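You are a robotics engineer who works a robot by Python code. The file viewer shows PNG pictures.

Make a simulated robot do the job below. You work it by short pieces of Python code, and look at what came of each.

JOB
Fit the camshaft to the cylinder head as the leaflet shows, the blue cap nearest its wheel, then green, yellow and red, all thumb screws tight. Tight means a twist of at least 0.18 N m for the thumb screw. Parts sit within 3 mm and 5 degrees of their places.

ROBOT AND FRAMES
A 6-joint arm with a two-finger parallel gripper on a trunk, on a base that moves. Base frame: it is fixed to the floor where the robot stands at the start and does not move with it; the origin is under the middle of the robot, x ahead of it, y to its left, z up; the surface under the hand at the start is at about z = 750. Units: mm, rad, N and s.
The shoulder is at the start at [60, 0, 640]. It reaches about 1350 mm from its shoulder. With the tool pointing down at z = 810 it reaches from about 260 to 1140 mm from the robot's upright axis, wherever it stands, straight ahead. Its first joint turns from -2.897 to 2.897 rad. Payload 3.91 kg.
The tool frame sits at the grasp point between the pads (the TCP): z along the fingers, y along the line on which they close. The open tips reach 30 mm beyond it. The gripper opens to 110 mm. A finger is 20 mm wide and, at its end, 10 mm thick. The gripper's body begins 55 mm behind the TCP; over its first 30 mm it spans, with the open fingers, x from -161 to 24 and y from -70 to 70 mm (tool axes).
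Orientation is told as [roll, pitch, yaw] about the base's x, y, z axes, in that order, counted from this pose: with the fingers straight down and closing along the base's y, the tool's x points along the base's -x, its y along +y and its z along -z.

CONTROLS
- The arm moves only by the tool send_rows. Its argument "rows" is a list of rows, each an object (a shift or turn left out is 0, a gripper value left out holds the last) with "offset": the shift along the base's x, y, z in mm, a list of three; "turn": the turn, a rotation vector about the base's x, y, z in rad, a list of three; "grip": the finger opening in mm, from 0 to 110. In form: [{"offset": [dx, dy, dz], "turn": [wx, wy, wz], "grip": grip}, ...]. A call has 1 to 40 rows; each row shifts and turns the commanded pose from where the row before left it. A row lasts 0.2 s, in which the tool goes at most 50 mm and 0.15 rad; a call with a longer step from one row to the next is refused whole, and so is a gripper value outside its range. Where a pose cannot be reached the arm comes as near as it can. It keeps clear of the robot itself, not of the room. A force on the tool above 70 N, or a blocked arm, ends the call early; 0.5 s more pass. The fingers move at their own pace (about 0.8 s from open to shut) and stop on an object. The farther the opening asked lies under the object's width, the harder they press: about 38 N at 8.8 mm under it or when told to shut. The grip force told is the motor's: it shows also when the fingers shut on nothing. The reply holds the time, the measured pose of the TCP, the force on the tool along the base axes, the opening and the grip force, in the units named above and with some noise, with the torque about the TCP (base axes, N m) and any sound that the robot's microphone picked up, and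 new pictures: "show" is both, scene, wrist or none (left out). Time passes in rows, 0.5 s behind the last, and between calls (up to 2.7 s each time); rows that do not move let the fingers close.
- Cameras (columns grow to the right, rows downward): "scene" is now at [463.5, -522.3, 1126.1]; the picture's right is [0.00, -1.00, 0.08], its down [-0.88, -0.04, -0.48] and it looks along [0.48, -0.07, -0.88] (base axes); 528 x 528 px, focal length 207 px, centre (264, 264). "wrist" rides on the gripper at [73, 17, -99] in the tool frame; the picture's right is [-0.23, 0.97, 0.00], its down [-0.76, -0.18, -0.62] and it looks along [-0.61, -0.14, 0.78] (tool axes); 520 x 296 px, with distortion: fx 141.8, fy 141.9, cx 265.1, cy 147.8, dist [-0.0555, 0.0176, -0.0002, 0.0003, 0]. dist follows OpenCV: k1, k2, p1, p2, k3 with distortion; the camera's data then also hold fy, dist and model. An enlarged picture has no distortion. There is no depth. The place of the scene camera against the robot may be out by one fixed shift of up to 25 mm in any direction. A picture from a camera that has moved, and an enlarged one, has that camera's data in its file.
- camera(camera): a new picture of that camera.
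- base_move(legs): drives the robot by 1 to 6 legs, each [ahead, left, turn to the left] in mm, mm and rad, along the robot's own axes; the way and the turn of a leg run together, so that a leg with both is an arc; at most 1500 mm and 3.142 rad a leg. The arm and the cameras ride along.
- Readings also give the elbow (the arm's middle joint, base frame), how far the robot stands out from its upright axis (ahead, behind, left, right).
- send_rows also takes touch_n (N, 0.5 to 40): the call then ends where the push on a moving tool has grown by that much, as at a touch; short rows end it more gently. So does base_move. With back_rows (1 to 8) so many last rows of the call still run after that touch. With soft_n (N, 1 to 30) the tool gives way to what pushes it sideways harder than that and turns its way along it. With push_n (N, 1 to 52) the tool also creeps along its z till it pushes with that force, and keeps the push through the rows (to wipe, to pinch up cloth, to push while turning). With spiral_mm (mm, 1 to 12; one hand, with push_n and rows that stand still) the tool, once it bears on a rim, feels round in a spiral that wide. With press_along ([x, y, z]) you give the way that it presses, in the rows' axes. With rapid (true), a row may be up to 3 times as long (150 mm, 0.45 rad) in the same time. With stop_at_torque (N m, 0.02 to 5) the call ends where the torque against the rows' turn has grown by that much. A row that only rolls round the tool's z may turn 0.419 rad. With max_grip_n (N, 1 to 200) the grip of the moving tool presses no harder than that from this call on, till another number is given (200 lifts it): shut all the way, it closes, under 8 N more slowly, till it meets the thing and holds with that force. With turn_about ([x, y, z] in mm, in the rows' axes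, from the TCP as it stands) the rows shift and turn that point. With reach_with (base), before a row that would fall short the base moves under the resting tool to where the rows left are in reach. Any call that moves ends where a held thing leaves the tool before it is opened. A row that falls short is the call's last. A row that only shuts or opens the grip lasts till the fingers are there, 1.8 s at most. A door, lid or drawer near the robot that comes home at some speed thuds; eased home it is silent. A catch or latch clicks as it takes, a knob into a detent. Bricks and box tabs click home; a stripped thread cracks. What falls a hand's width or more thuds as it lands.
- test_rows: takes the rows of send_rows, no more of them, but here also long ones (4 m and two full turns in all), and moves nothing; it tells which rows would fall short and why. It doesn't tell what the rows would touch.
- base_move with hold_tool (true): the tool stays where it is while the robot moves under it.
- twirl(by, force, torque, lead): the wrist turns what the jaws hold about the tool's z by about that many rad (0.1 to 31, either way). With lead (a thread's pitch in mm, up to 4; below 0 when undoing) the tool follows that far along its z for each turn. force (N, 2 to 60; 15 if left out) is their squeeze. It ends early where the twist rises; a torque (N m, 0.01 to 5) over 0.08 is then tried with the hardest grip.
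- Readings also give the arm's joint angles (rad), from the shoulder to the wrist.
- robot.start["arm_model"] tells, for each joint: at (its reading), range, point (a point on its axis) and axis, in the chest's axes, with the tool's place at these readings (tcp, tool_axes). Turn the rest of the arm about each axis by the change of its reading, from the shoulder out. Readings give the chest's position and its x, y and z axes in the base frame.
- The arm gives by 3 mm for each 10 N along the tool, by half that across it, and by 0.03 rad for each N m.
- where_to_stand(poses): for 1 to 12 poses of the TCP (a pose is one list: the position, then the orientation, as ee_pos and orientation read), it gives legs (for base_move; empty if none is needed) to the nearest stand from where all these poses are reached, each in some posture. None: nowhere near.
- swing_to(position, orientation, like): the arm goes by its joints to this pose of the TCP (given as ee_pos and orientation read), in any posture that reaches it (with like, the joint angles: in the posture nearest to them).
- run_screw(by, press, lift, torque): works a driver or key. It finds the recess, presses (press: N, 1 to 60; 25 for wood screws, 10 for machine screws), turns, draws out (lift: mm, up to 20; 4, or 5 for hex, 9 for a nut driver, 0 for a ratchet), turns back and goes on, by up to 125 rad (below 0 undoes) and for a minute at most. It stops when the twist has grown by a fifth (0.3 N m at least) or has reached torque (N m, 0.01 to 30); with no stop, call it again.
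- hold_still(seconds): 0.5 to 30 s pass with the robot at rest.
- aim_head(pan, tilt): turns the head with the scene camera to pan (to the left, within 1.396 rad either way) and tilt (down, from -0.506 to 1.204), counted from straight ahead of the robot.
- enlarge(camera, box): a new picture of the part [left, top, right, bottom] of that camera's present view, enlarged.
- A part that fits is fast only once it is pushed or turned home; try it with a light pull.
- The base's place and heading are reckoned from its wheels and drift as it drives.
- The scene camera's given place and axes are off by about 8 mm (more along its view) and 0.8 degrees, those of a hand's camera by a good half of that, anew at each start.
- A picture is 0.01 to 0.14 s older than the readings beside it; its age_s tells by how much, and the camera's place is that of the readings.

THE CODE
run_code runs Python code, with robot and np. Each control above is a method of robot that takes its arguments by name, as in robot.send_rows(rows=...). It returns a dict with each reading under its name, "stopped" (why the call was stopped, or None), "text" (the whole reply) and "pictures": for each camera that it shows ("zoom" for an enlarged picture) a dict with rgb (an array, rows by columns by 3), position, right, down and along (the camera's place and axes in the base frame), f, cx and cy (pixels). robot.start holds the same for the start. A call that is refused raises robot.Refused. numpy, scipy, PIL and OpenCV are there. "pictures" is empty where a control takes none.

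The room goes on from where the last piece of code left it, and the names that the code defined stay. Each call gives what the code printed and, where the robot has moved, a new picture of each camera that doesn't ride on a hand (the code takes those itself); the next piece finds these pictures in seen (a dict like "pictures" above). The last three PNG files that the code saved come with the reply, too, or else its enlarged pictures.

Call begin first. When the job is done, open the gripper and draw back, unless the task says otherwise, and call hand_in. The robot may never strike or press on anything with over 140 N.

Request:
begin()

```text
The code runs in /workdir/runs/start0.
clock: 0.0
ee_pos: [295.8, -513.2, 1094.0]
orientation: [0.0, 0.002, -0.001]
wrist_force: [1.0, 0.8, -0.4]
moment: [-0.04, -0.03, 0.02]
grip_width: 109.9
grasp_force: 0.2
joint angles: [1.141, -0.047, 0.0, 1.58, 0.0, 1.606, -1.143]
elbow: [67.9, -18.3, 1233.2]
robot x, y, heading: [4.5, 0.7, -0.001]
stands out: [459.0, 305.0, 305.0, 585.0]
chest position: [60.9, -0.7, 639.5]
chest axes: [[1.0, 0.0, -0.0017], [0.0, 1.0, 0.0017], [0.0017, -0.0017, 1.0]]
head pan, tilt: [-0.079, -0.499]
at 0 s; pictures: scene
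```

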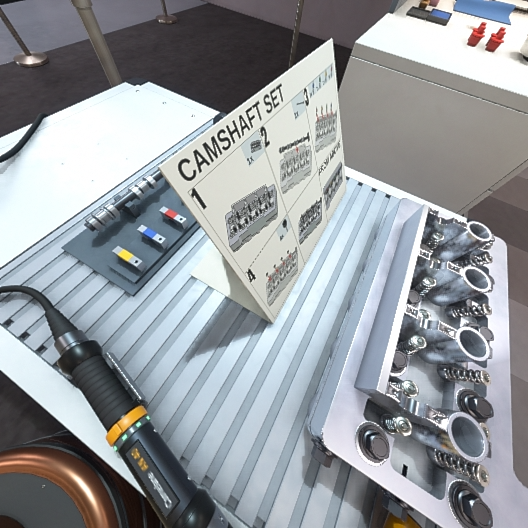

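```python
import json
s=robot.start
for k,v in s.items():
    if k!='pictures': print(k, v)
print({k:{kk:(vv if kk!='rgb' else vv.shape) for kk,vv in v.items()} for k,v in s['pictures'].items()})
r=robot.enlarge(camera='scene',box=[150,30,370,330])
print(r['text'])
print({k:{kk:(vv if kk!='rgb' else vv.shape) for kk,vv in v.items()} for k,v in r['pictures'].items()})
from PIL import Image
Image.fromarray(r['pictures']['zoom']['rgb']).save('z1.png')
r=robot.camera(camera='wrist')
print(r['text'])
print({k:{kk:(vv if kk!='rgb' else vv.shape) for kk,vv in v.items()} for k,v in r['pictures'].items()})
Image.fromarray(r['pictures']['wrist']['rgb']).save('w1.png')
```

```text
stopped None
text clock: 0.0
ee_pos: [295.8, -513.2, 1094.0]
orientation: [0.0, 0.002, -0.001]
wrist_force: [1.0, 0.8, -0.4]
moment: [-0.04, -0.03, 0.02]
grip_width: 109.9
grasp_force: 0.2
joint angles: [1.141, -0.047, 0.0, 1.58, 0.0, 1.606, -1.143]
elbow: [67.9, -18.3, 1233.2]
robot x, y, heading: [4.5, 0.7, -0.001]
stands out: [459.0, 305.0, 305.0, 585.0]
chest position: [60.9, -0.7, 639.5]
chest axes: [[1.0, 0.0, -0.0017], [0.0, 1.0, 0.0017], [0.0017, -0.0017, 1.0]]
head pan, tilt: [-0.079, -0.499]
clock 0.0
ee_pos [295.8, -513.2, 1094.0]
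orientation [0.0, 0.002, -0.001]
wrist_force [1.0, 0.8, -0.4]
moment [-0.04, -0.03, 0.02]
grip_width 109.9
grasp_force 0.2
joint angles [1.141, -0.047, 0.0, 1.58, 0.0, 1.606, -1.143]
elbow [67.9, -18.3, 1233.2]
robot x, y, heading [4.5, 0.7, -0.001]
stands out [459.0, 305.0, 305.0, 585.0]
chest position [60.9, -0.7, 639.5]
chest axes [[1.0, 0.0, -0.0017], [0.0, 1.0, 0.0017], [0.0017, -0.0017, 1.0]]
head pan, tilt [-0.079, -0.499]
arm_model {'at': [1.14197, -0.0466, 0.0, 1.58005, -0.00017, 1.60658, -1.14249], 'range': [[-2.86234, 2.86234], [-1.46608, 2.05949], [0.0, 0.0], [0.03491, 2.56563], [-2.86234, 2.86234], [-2.00713, 2.00713], [-3.00197, 3.00197]], 'point': [[-0.8, 0.8, -149.4], [-1.1, 1.1, 0.6], [-4.9, 8.9, 178.3], [5.6, -14.8, 595.0], [77.5, -172.3, 648.1], [232.1, -510.4, 662.9], [232.3, -510.6, 592.9]], 'axis': [[0.0017, -0.0017, -1.0], [0.9094, 0.4158, 0.0009], [0.0, 0.0, 0.0], [0.9094, 0.4158, 0.0009], [0.4155, -0.9087, 0.0396], [0.9094, 0.4158, 0.0007], [0.0023, -0.0033, -1.0]], 'slides': [False, False, False, False, False, False, False], 'tcp': [232.6, -511.1, 457.9], 'tool_axes': [[-1.0, -0.0006, -0.0023], [-0.0006, 1.0, -0.0033], [0.0023, -0.0033, -1.0]]}
{'scene': {'position': array([ 463.5, -522.3, 1126.1]), 'right': array([ 6.00e-04, -9.97e-01,  7.76e-02]), 'down': array([-0.8781, -0.0377, -0.477 ]), 'along': array([ 0.4785, -0.0678, -0.8755]), 'f': 207.4, 'cx': 264.0, 'cy': 264.0, 'age_s': 0.036, 'rgb': (528, 528, 3)}, 'wrist': {'position': array([ 224.2, -497.5, 1193.6]), 'right': array([ 0.2264,  0.9741, -0.    ]), 'down': array([ 0.7625, -0.1772,  0.6222]), 'along': array([ 0.6061, -0.1409, -0.7829]), 'f': 141.8, 'cx': 265.1, 'cy': 147.8, 'fy': 141.9, 'dist': array([-0.0555,  0.0176, -0.0002,  0.0003,  0.    ]), 'model': 'radial', 'age_s': 0.039, 'rgb':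 (296, 520, 3)}}
1.76 times; it has an f, cx and cy of its own
{'zoom': {'position': array([ 463.5, -522.3, 1126.1]), 'right': array([ 6.00e-04, -9.97e-01,  7.76e-02]), 'down': array([-0.8781, -0.0377, -0.477 ]), 'along': array([ 0.4785, -0.0678, -0.8755]), 'f': 365.0, 'cx': 271.0, 'cy': 411.8, 'age_s': 0.036, 'rgb': (528, 528, 3)}}
taken
{'wrist': {'position': array([ 224.2, -497.5, 1193.6]), 'right': array([ 0.2264,  0.9741, -0.    ]), 'down': array([ 0.7625, -0.1772,  0.6222]), 'along': array([ 0.6061, -0.1409, -0.7829]), 'f': 141.8, 'cx': 265.1, 'cy': 147.8, 'fy': 141.9, 'dist': array([-0.0555,  0.0176, -0.0002,  0.0003,  0.    ]), 'model': 'radial', 'age_s': 0.039, 'rgb': (296, 520, 3)}}
at 0 s; pictures: z1.png, w1.png
```

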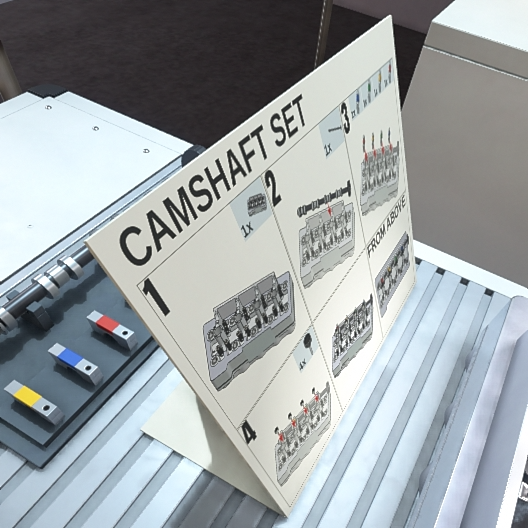

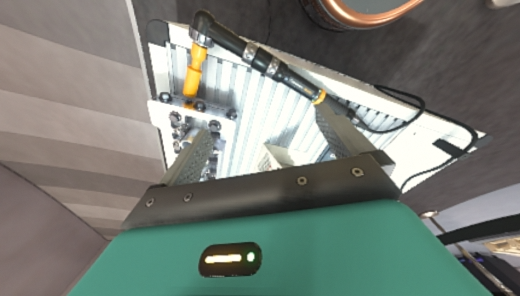

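```python
import cv2
from PIL import Image
from scipy.spatial.transform import Rotation as Rot
def save(p,name,scale=1):
    im=Image.fromarray(p['rgb'] if isinstance(p,dict) else p)
    if scale!=1: im=im.resize((int(im.width*scale),int(im.height*scale)),Image.LANCZOS)
    im.save(name)
def cam(p): return {k:(np.round(v,4).tolist() if isinstance(v,np.ndarray) else v) for k,v in p.items() if k!='rgb'}
def ray(p,u,v):
    if 'dist' in p and p.get('dist') is not None:
        K=np.array([[p['f'],0,p['cx']],[0,p.get('fy',p['f']),p['cy']],[0,0,1]])
        x,y=cv2.undistortPointsIter(np.array([[[u,v]]],float),K,np.array(p['dist']),None,None,(cv2.TERM_CRITERIA_COUNT|cv2.TERM_CRITERIA_EPS,100,1e-9))[0,0]
    else:
        x=(u-p['cx'])/p['f']; y=(v-p['cy'])/p.get('fy',p['f'])
    d=np.array(p['along'])+x*np.array(p['right'])+y*np.array(p['down'])
    return np.array(p['position'],float),d/np.linalg.norm(d)
def onz(p,u,v,z):
    o,d=ray(p,u,v); return o+d*(z-o[2])/d[2]
def proj(p,X):
    X=np.array(X,float)-p['position']
    z=X@p['along']; x=X@p['right']/z; y=X@p['down']/z
    if 'dist' in p and p.get('dist') is not None:
        k1,k2,p1,p2,k3=p['dist']; r2=x*x+y*y; f=1+k1*r2+k2*r2*r2+k3*r2**3
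        x,y=x*f+2*p1*x*y+p2*(r2+2*x*x), y*f+p1*(r2+2*y*y)+2*p2*x*y
    return np.stack([p['cx']+p['f']*x,p['cy']+p.get('fy',p['f'])*y],-1)
def tri(obs):
    A=np.zeros((3,3));b=np.zeros(3)
    for p,u,v in obs:
        o,d=ray(p,u,v); M=np.eye(3)-np.outer(d,d); A+=M;b+=M@o
    X=np.linalg.solve(A,b)
    res=[np.linalg.norm(np.cross(X-ray(p,u,v)[0],ray(p,u,v)[1])) for p,u,v in obs]
    return X,np.round(res,1)
P={}
P['s0']=robot.start['pictures']['scene']
r=robot.aim_head(pan=0.0,tilt=0.0)
print(r['text']); P['s1']=r['pictures']['scene']; print(cam(P['s1'])); save(P['s1'],'a.png',1.5)
r=robot.aim_head(pan=0.0,tilt=0.6)
print(r['text']); P['s2']=r['pictures']['scene']; print(cam(P['s2'])); save(P['s2'],'b.png',1.5)
```

```text
clock: 1.3
ee_pos: [295.7, -513.2, 1093.9]
orientation: [0.002, 0.002, -0.001]
wrist_force: [0.1, 0.2, 0.2]
moment: [0.03, 0.0, 0.02]
grip_width: 109.9
grasp_force: 0.1
joint angles: [1.141, -0.045, 0.0, 1.58, 0.0, 1.607, -1.143]
elbow: [67.9, -18.3, 1233.2]
robot x, y, heading: [4.5, 0.7, -0.001]
stands out: [423.0, 305.0, 305.0, 585.0]
chest position: [60.9, -0.7, 639.5]
chest axes: [[1.0, 0.0, -0.0017], [0.0, 1.0, 0.0017], [0.0017, -0.0017, 1.0]]
head pan, tilt: [0.002, -0.003]
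{'position': [406.7, -514.6, 1098.4], 'right': [0.0006, -1.0, -0.002], 'down': [-1.0, -0.0006, -0.0005], 'along': [0.0005, 0.002, -1.0], 'f': 207.4, 'cx': 264.0, 'cy': 264.0, 'age_s': 0.028}
clock: 2.7
ee_pos: [295.7, -513.2, 1093.9]
orientation: [0.002, 0.002, -0.001]
wrist_force: [0.2, -0.1, 0.6]
moment: [-0.01, 0.0, 0.0]
grip_width: 109.9
grasp_force: 0.1
joint angles: [1.141, -0.045, 0.0, 1.58, 0.0, 1.607, -1.143]
elbow: [67.9, -18.3, 1233.2]
robot x, y, heading: [4.5, 0.7, -0.001]
stands out: [406.0, 305.0, 305.0, 585.0]
chest position: [60.9, -0.7, 639.5]
chest axes: [[1.0, 0.0, -0.0017], [0.0, 1.0, 0.0017], [0.0017, -0.0017, 1.0]]
head pan, tilt: [0.002, 0.543]
cut short: leg 1
{'position': [338.0, -514.6, 1103.6], 'right': [0.0006, -1.0, -0.002], 'down': [-0.8552, -0.0015, 0.5183], 'along': [-0.5183, 0.0014, -0.8552], 'f': 207.4, 'cx': 264.0, 'cy': 264.0, 'age_s': 0.016}
at 3 s; pictures: scene, a.png, b.png
```

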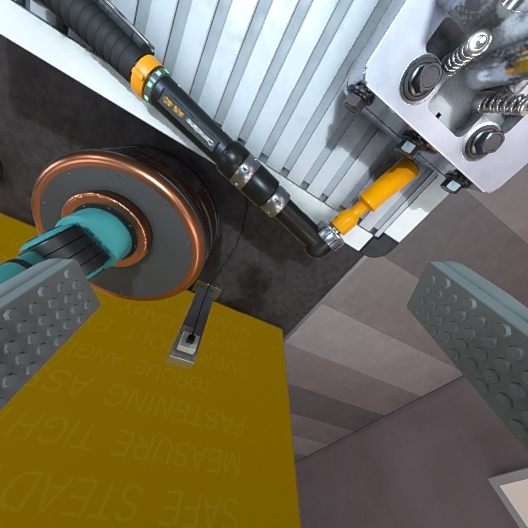

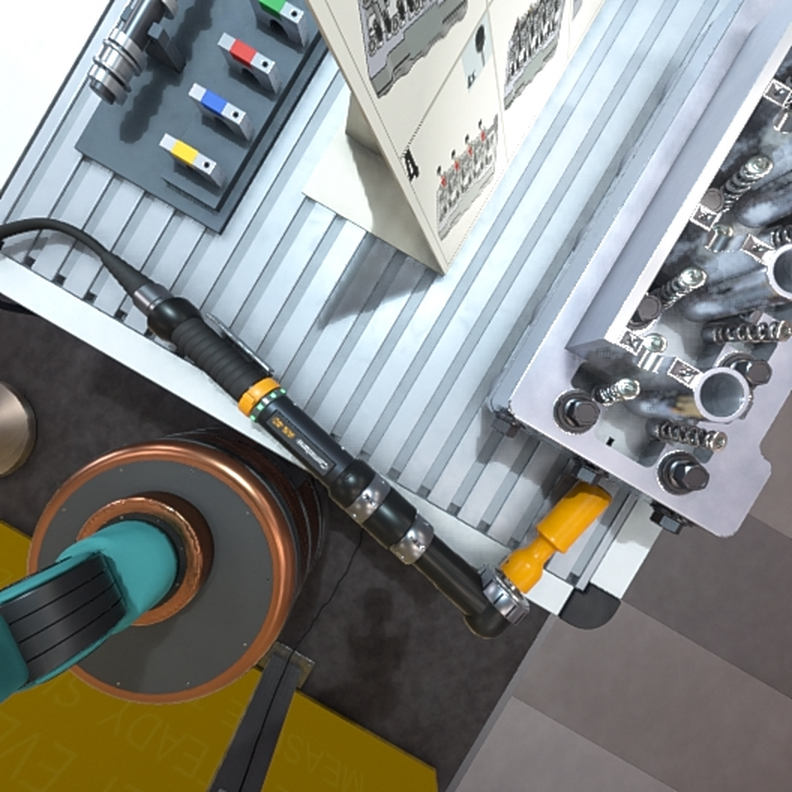

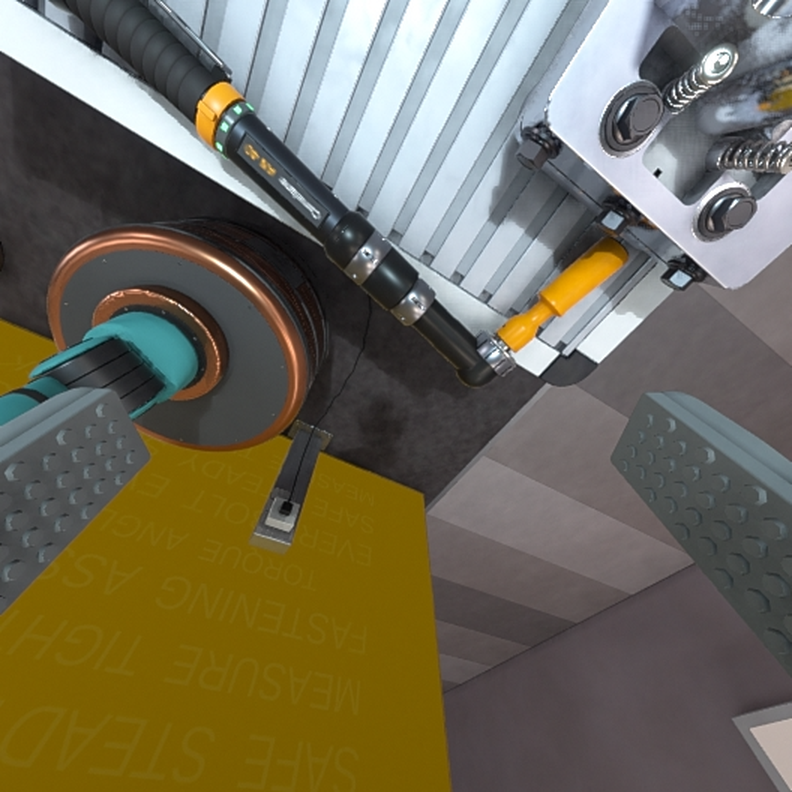

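```python
r=robot.aim_head(pan=0.0,tilt=-0.2)
print(cam(r['pictures']['scene']))
r=robot.send_rows(rows=[{'offset':[0,0,25]}]*4,show='both')
print(r['text']); P['s3']=r['pictures']['scene']; print(cam(P['s3'])); save(r['pictures']['wrist'],'b.png',2)
print(r.keys())
```

```text
{'position': [431.1, -514.6, 1105.9], 'right': [0.0006, -1.0, -0.002], 'down': [-0.98, -0.0001, -0.1988], 'along': [0.1988, 0.0021, -0.98], 'f': 207.4, 'cx': 264.0, 'cy': 264.0, 'age_s': 0.044}
clock: 6.0
ee_pos: [296.1, -514.6, 1195.1]
orientation: [0.0, 0.002, -0.001]
wrist_force: [-0.5, 0.5, -0.5]
moment: [-0.02, 0.03, -0.03]
grip_width: 109.9
grasp_force: 0.1
joint angles: [1.141, -0.01, 0.0, 1.354, 0.0, 1.796, -1.143]
elbow: [77.3, -37.8, 1233.4]
joints allow a turn about the tool's z of: [3.84, -1.571]
robot x, y, heading: [4.5, 0.7, -0.001]
stands out: [439.0, 305.0, 305.0, 584.0]
chest position: [60.9, -0.7, 639.5]
chest axes: [[1.0, 0.0, -0.0017], [0.0, 1.0, 0.0017], [0.0017, -0.0017, 1.0]]
head pan, tilt: [0.002, -0.202]
{'position': [430.8, -513.8, 1206.2], 'right': [0.0006, -1.0, -0.0018], 'down': [-0.98, -0.0003, -0.1991], 'along': [0.1991, 0.0019, -0.98], 'f': 207.4, 'cx': 264.0, 'cy': 264.0, 'age_s': 0.024}
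dict_keys(['stopped', 'text', 'clock', 'ee_pos', 'orientation', 'wrist_force', 'moment', 'grip_width', 'grasp_force', 'joint angles', 'elbow', "joints allow a turn about the tool's z of", 'robot x, y, heading', 'stands out', 'chest position', 'chest axes', 'head pan, tilt', 'pictures'])
at 6 s; pictures: scene, b.png
```

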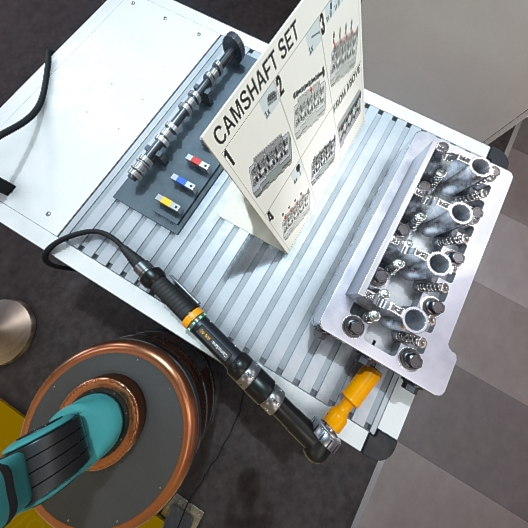

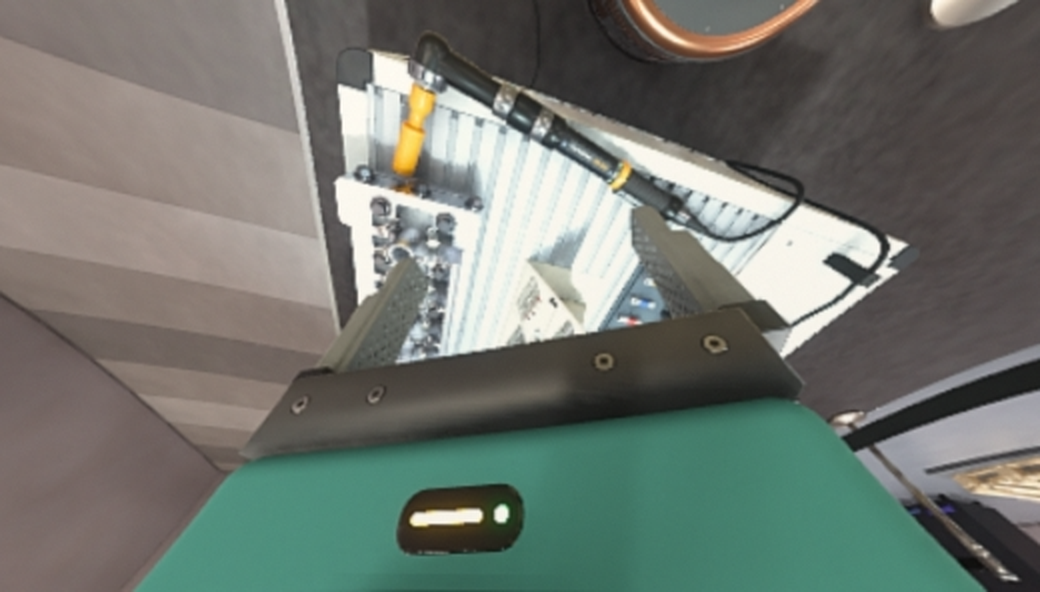

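```python
p=P['s3']
for n,(u,v) in dict(leafL=(287,251),leafR=(363,135),trayA=(113,196),trayB=(172,236),camA=(135,175),camB=(232,45),yel=(168,204),blue=(183,182),red=(197,163),tblcorner=(385,455),tblcorner2=(505,152)).items():
    print(n,np.round(onz(p,u,v,750)))
print('leaf top L',tri([(P['s0'],158,165),(P['s3'],201,139)]))
print('leaf bot L',tri([(P['s0'],273,322),(P['s3'],287,251),(P['s1'],444/1.5,273/1.5)]))
print('tube1',tri([(P['s0'],467,437),(P['s3'],415,319),(P['s1'],722/1.5,394/1.5)]))
print('tube4',tri([(P['s0'],479,231),(P['s3'],482,166)]))
print('yellow',tri([(P['s0'],126,256),(P['s3'],166,203),(P['s1'],184/1.5,153/1.5)]))
```

```text
leafL [ 554. -565.  750.]
leafR [ 861. -767.  750.]
trayA [ 690. -149.  750.]
trayB [ 589. -300.  750.]
camA [ 747. -195.  750.]
camB [1162. -421.  750.]
yel [ 670. -284.  750.]
blue [ 728. -315.  750.]
red [ 780. -346.  750.]
tblcorner [ 155. -742.  750.]
tblcorner2 [  811. -1119.   750.]
leaf top L (array([ 609.19319777, -446.1216564 , 1013.39015677]), array([1.5, 1.5]))
leaf bot L (array([ 561.6251042 , -571.99683476,  709.92429608]), array([1.8, 3.6, 2. ]))
tube1 (array([ 410.04885014, -747.57197998,  874.64308583]), array([0.5, 1.6, 1.7]))
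tube4 (array([ 680.21727956, -907.29304749,  873.23786877]), array([0.7, 0.7]))
yellow (array([ 661.14124249, -290.97092821,  773.20888915]), array([1. , 1.2, 0.7]))
at 6 s; pictures: none, as the robot has not moved
```

```python
R0=np.diag([-1.,1.,-1.])
def Rof(o): return Rot.from_euler('xyz',o).as_matrix()@R0
state={}
def upd(r):
    state['r']=r
    return r
def brief(r):
    print('t',r['clock'],'pos',r['ee_pos'],'ori',r['orientation'],'F',r['wrist_force'],'M',r['moment'],'w',r['grip_width'],'gf',r['grasp_force'],'stop',r['stopped'])
    extra=[l for l in r['text'].split('\n') if not any(l.startswith(k) for k in ['clock','ee_pos','orientation','wrist_force','moment','grip_width','grasp_force','joint angles','elbow','robot x','stands out','chest','head pan','joints allow'])]
    if extra: print('  ',extra)
def now():
    return upd(robot.hold_still(seconds=0.5))
def mkrows(dp,dw,step=40,astep=0.12,grip=None):
    dp=np.array(dp,float);dw=np.array(dw,float)
    n=max(1,int(np.ceil(max(np.linalg.norm(dp)/step,np.linalg.norm(dw)/astep))))
    rows=[{'offset':(dp/n).tolist(),'turn':(dw/n).tolist()} for _ in range(n)]
    if grip is not None:
        for q in rows:q['grip']=grip
    return rows
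def delta(pos,ori):
    r=state['r']
    dp=np.array(pos,float)-r['ee_pos'] if pos is not None else np.zeros(3)
    dw=(Rot.from_euler('xyz',ori)*Rot.from_euler('xyz',r['orientation']).inv()).as_rotvec() if ori is not None else np.zeros(3)
    return dp,dw
def goto(pos=None,ori=None,step=40,astep=0.12,grip=None,quiet=False,**kw):
    dp,dw=delta(pos,ori)
    rows=mkrows(dp,dw,step,astep,grip)
    while rows:
        r=upd(robot.send_rows(rows=rows[:40],**kw)); rows=rows[40:]
        if r['stopped']: break
    if not quiet: brief(r)
    return r
upd(r)
dp,dw=delta([430,-800,1200],[0,0,-0.55])
print(robot.test_rows(rows=mkrows(dp,dw))['text'])
r=goto([430,-800,1200],[0,0,-0.55],show='scene')
P['s4']=r['pictures']['scene'];print(cam(P['s4'])); save(P['s4'],'a.png',2)
print(r['text'])
```

```text
would fall short: row 7, 8 (row 7: joint 5 at its end (1 is at the shoulder); short by 21.0 mm and 0.035 rad; no clear posture reaches the last pose from here; it does with the base 0.0 mm ahead and -200.0 to the left; with reach_with the robot looks for a place from which the rows are in reach)
t 8.0 pos [401.3, -744.5, 1198.4] ori [-0.005, -0.008, -0.442] F [0.0, -0.5, 0.5] M [0.01, 0.01, 0.01] w 109.9 gf 0.0 stop None
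   ['out of reach, approached as far as the arm can: row 7 (row 7: joint 5 at its end (1 is at the shoulder); short by 20.0 mm and 0.035 rad)']
{'position': [524.5, -801.9, 1211.0], 'right': [-0.4278, -0.9039, 0.0039], 'down': [-0.8843, 0.4176, -0.2086], 'along': [0.187, -0.0927, -0.978], 'f': 207.4, 'cx': 264.0, 'cy': 264.0, 'age_s': 0.034}
clock: 8.0
ee_pos: [401.3, -744.5, 1198.4]
orientation: [-0.005, -0.008, -0.442]
wrist_force: [0.0, -0.5, 0.5]
moment: [0.01, 0.01, 0.01]
grip_width: 109.9
grasp_force: 0.0
joint angles: [1.141, 0.527, 0.0, 0.599, 0.002, 2.004, -0.698]
elbow: [199.5, -305.1, 1129.3]
out of reach, approached as far as the arm can: row 7 (row 7: joint 5 at its end (1 is at the shoulder); short by 20.0 mm and 0.035 rad)
joints allow a turn about the tool's z of: [2.967, -1.571]
robot x, y, heading: [4.5, 0.8, -0.001]
stands out: [546.0, 305.0, 305.0, 838.0]
chest position: [60.9, -1.5, 639.0]
chest axes: [[1.0, 0.0, -0.0027], [0.0, 1.0, 0.0037], [0.0027, -0.0037, 1.0]]
head pan, tilt: [0.002, -0.202]
at 8 s; pictures: scene, a.png
```

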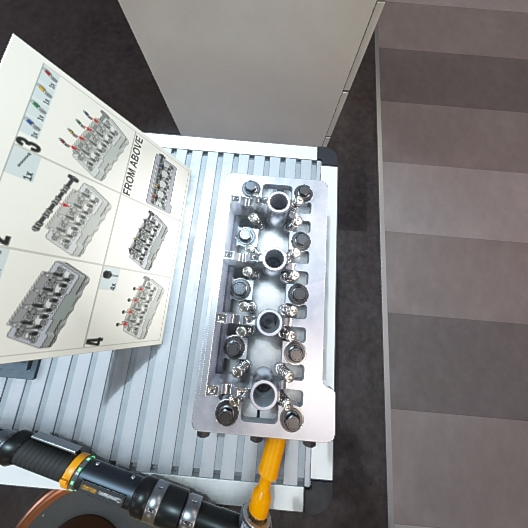

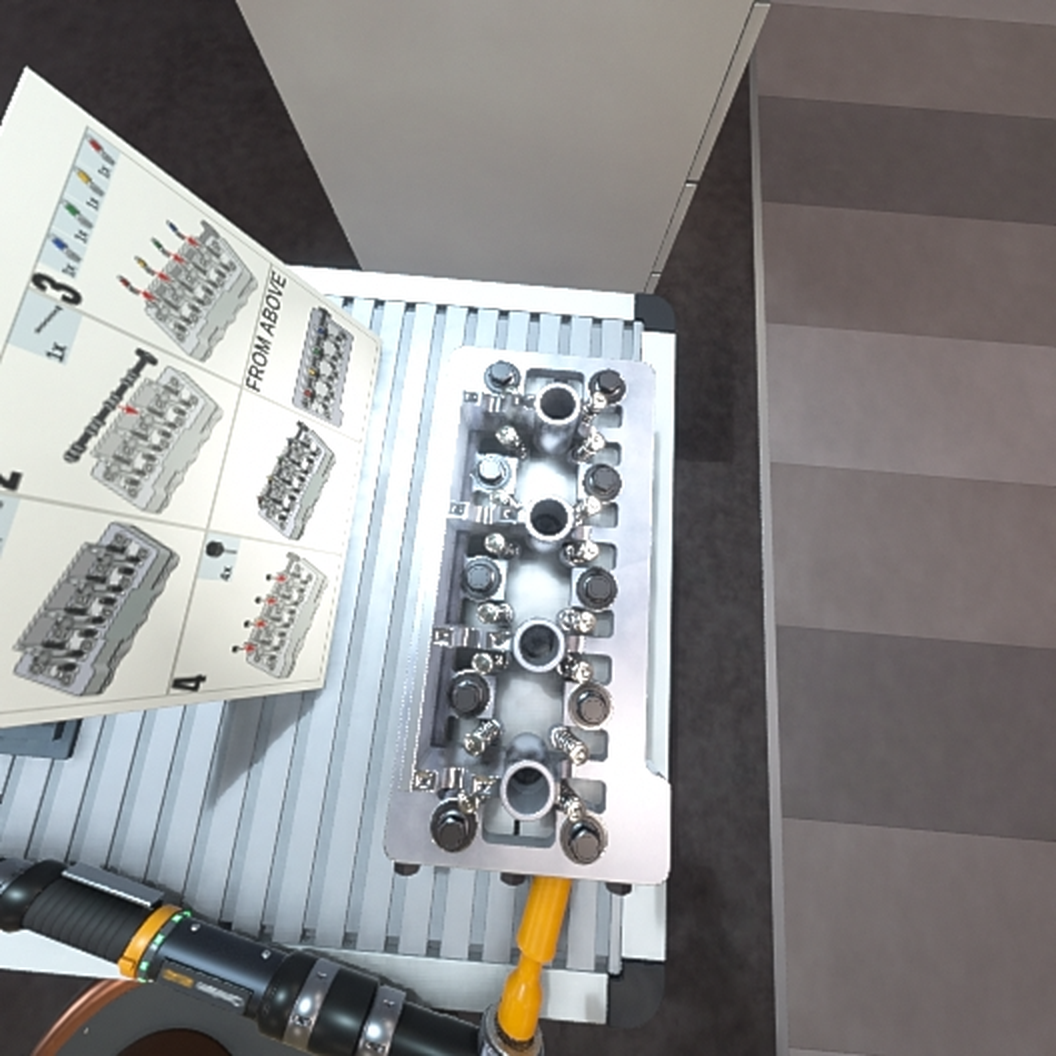

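```python
r=goto([480,-790,1080],[0,0,-0.55])
r=upd(robot.aim_head(pan=0.9,tilt=-0.1)); brief(r)
P['l0']=r['pictures']['scene'];print(cam(P['l0'])); save(P['l0'],'a.png',2)
```

```text
t 9.5 pos [480.7, -791.0, 1078.2] ori [0.001, 0.003, -0.552] F [-0.7, 0.1, -0.4] M [-0.01, -0.01, -0.03] w 109.9 gf 0.1 stop None
t 11.1 pos [480.7, -792.4, 1077.8] ori [0.001, 0.001, -0.552] F [-0.7, -0.5, -0.1] M [-0.01, -0.03, -0.04] w 109.9 gf 0.0 stop None
{'position': [636.1, -773.4, 1132.0], 'right': [-0.3267, -0.5273, -0.7844], 'down': [-0.8073, 0.5873, -0.0585], 'along': [0.4915, 0.6141, -0.6175], 'f': 207.4, 'cx': 264.0, 'cy': 264.0, 'age_s': 0.039}
at 11 s; pictures: scene, a.png
```

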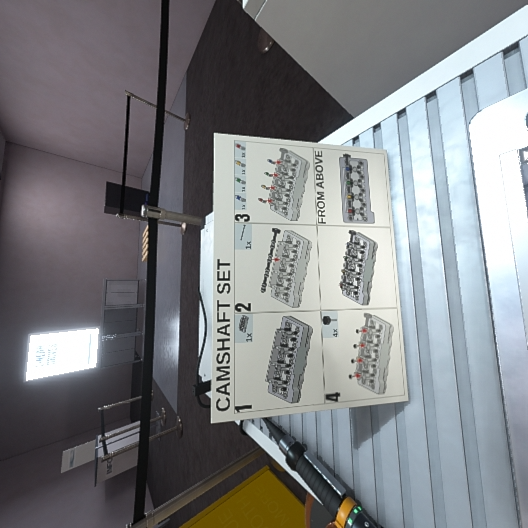

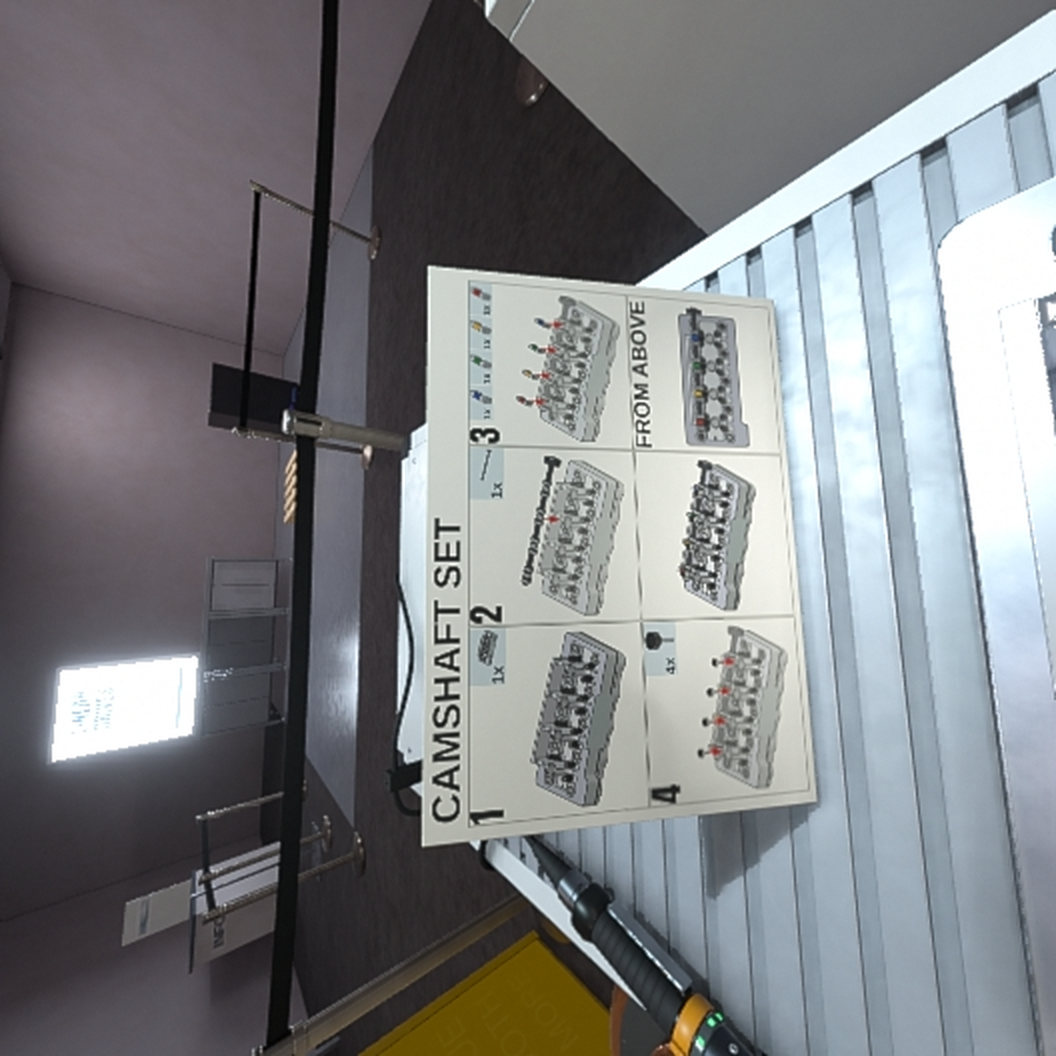

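```python
def zoom(box,camera='scene'):
    return robot.enlarge(camera=camera,box=[int(b) for b in box])['pictures']['zoom']
def zc(u,v,s=88,camera='scene'):
    u0=int(np.clip(round(u-s/2),0,528-s));v0=int(np.clip(round(v-s/2),0,528-s))
    return zoom([u0,v0,u0+s,v0+s],camera)
for n,(u,v) in zip('abc',[(276,184),(352,188),(362,354)]):
    z=zc(u,v,92); save(np.ascontiguousarray(np.rot90(z['rgb'],-1)),n+'.png',2)
```

```text
at 11 s; pictures: a.png, b.png, c.png
```

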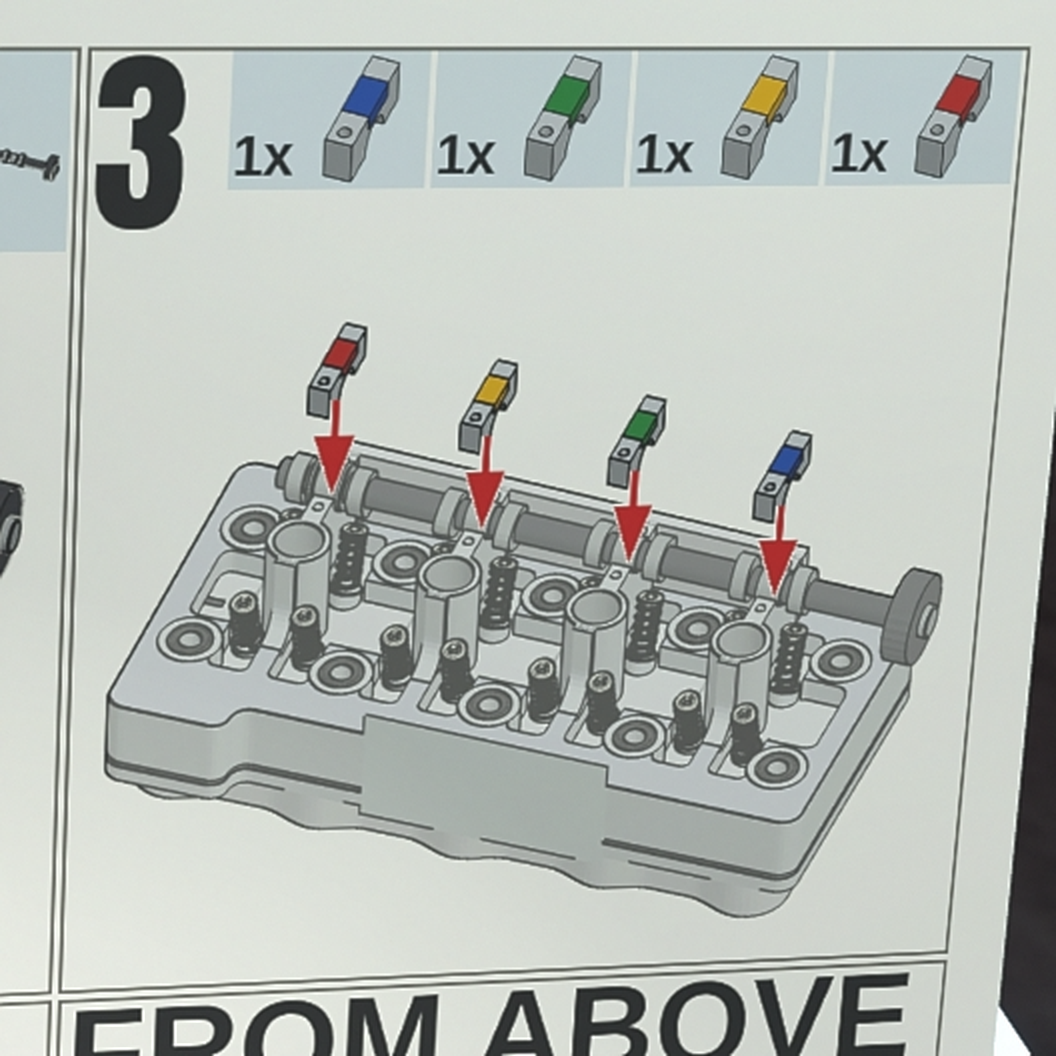

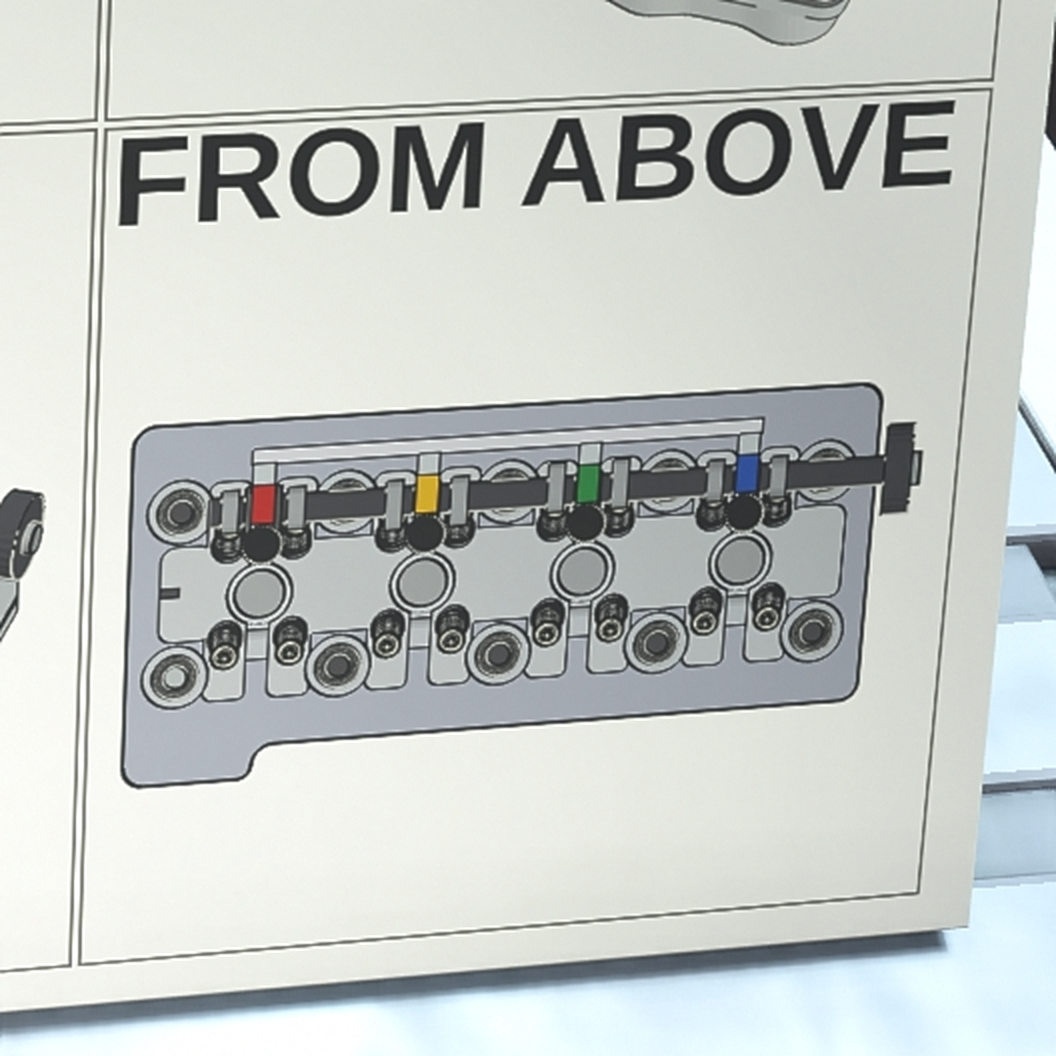

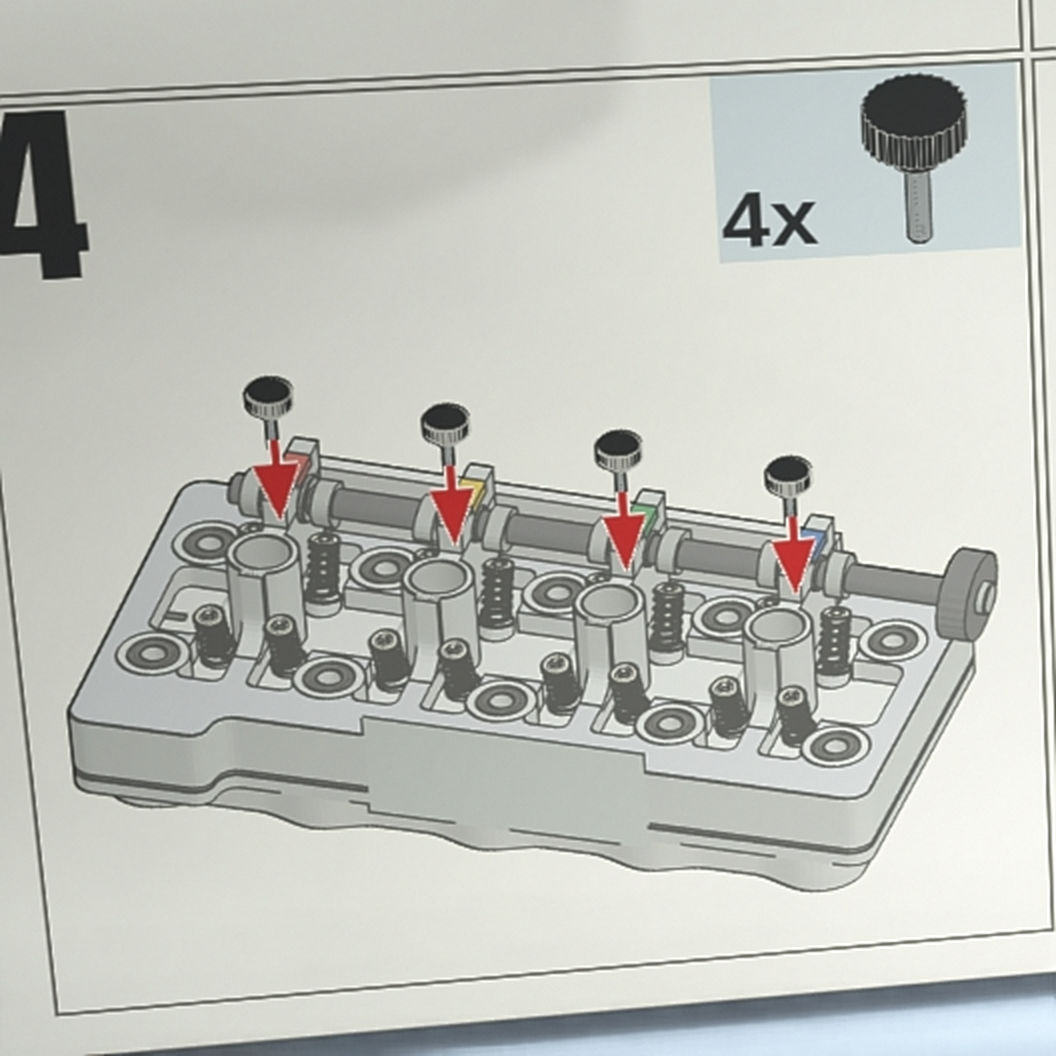

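```python
for n,(u,v) in zip('abc',[(278,360),(276,268),(358,268)]):
    z=zc(u,v,96); save(np.ascontiguousarray(np.rot90(z['rgb'],-1)),n+'.png',2)
```

```text
at 11 s; pictures: a.png, b.png, c.png
```

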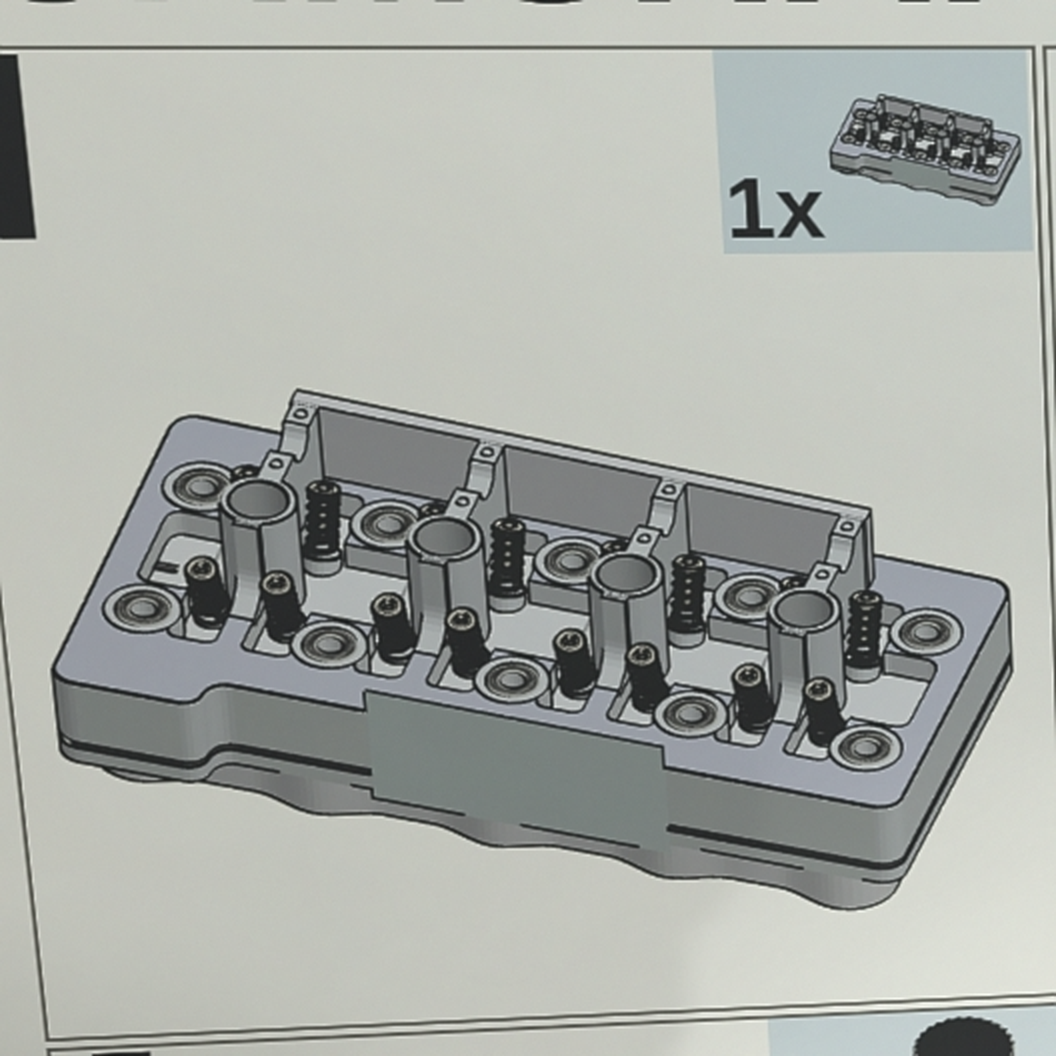

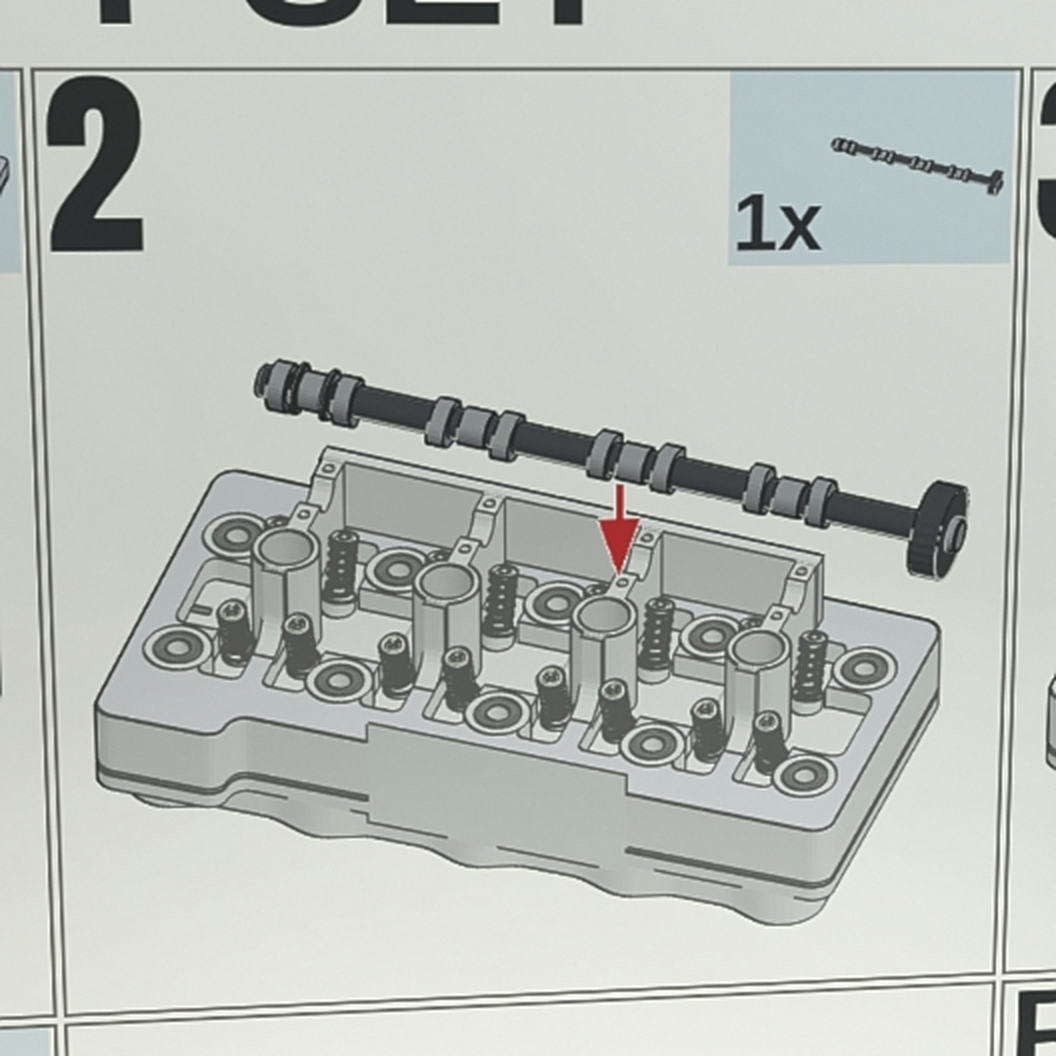

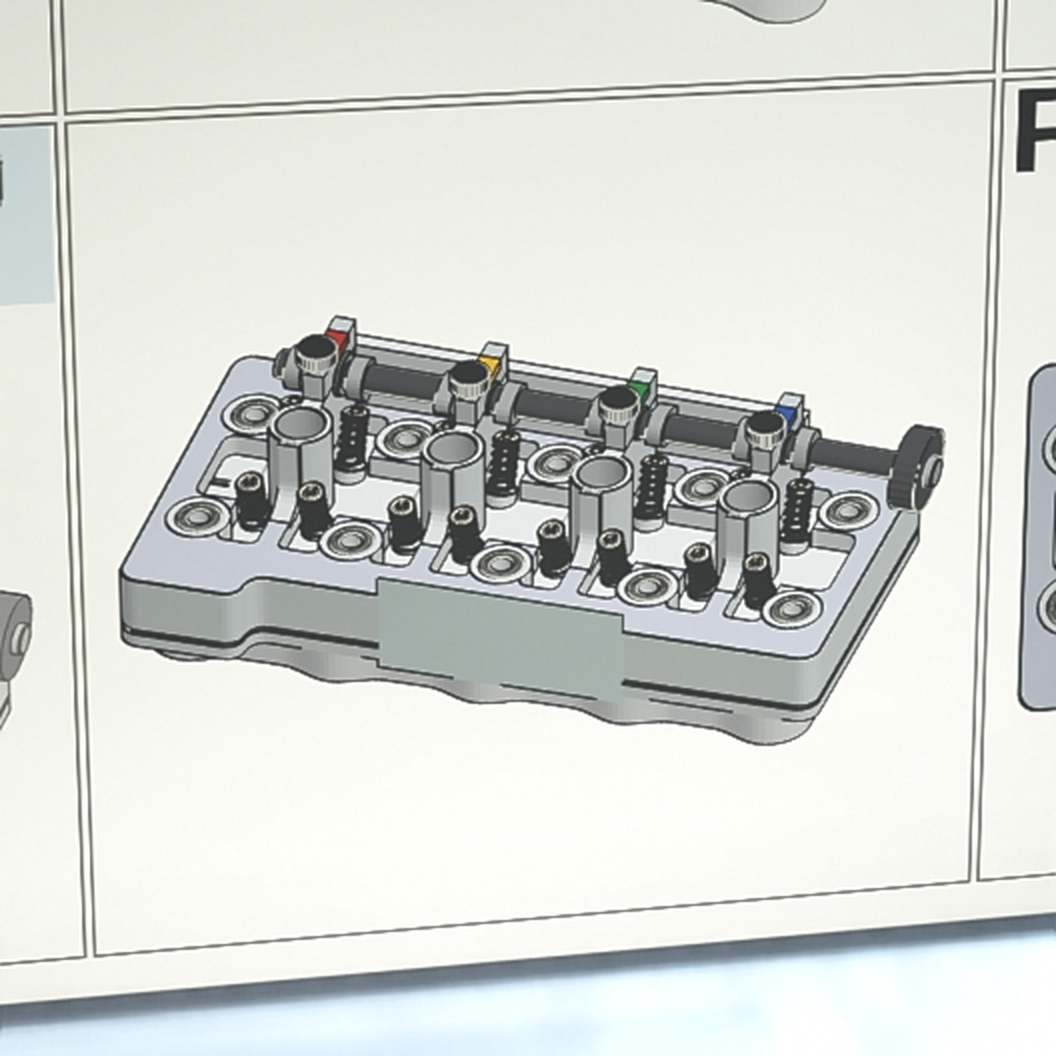

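```python
r=upd(robot.aim_head(pan=0.0,tilt=0.0)); P['h0']=r['pictures']['scene']; P['h0']['ee']=(r['ee_pos'],r['orientation']); save(P['h0'],'b.png',2)
r=goto([250,-560,1150],[0,0,-0.55])
r=upd(robot.aim_head(pan=0.3,tilt=0.35)); brief(r)
P['b0']=r['pictures']['scene'];print(cam(P['b0'])); save(P['b0'],'a.png',2)
```

```text
t 15.2 pos [252.9, -556.3, 1149.2] ori [0.001, 0.001, -0.552] F [0.5, -0.3, -0.3] M [-0.02, 0.0, 0.0] w 109.9 gf 0.0 stop None
t 16.4 pos [252.9, -556.4, 1149.2] ori [0.001, 0.001, -0.552] F [0.1, 0.2, -0.2] M [0.0, -0.02, 0.02] w 109.9 gf 0.0 stop None
{'position': [327.5, -559.9, 1158.8], 'right': [-0.5017, -0.8137, -0.2935], 'down': [-0.8522, 0.4066, 0.3295], 'along': [-0.1488, 0.4154, -0.8974], 'f': 207.4, 'cx': 264.0, 'cy': 264.0, 'age_s': 0.016}
at 16 s; pictures: scene, b.png, a.png
```

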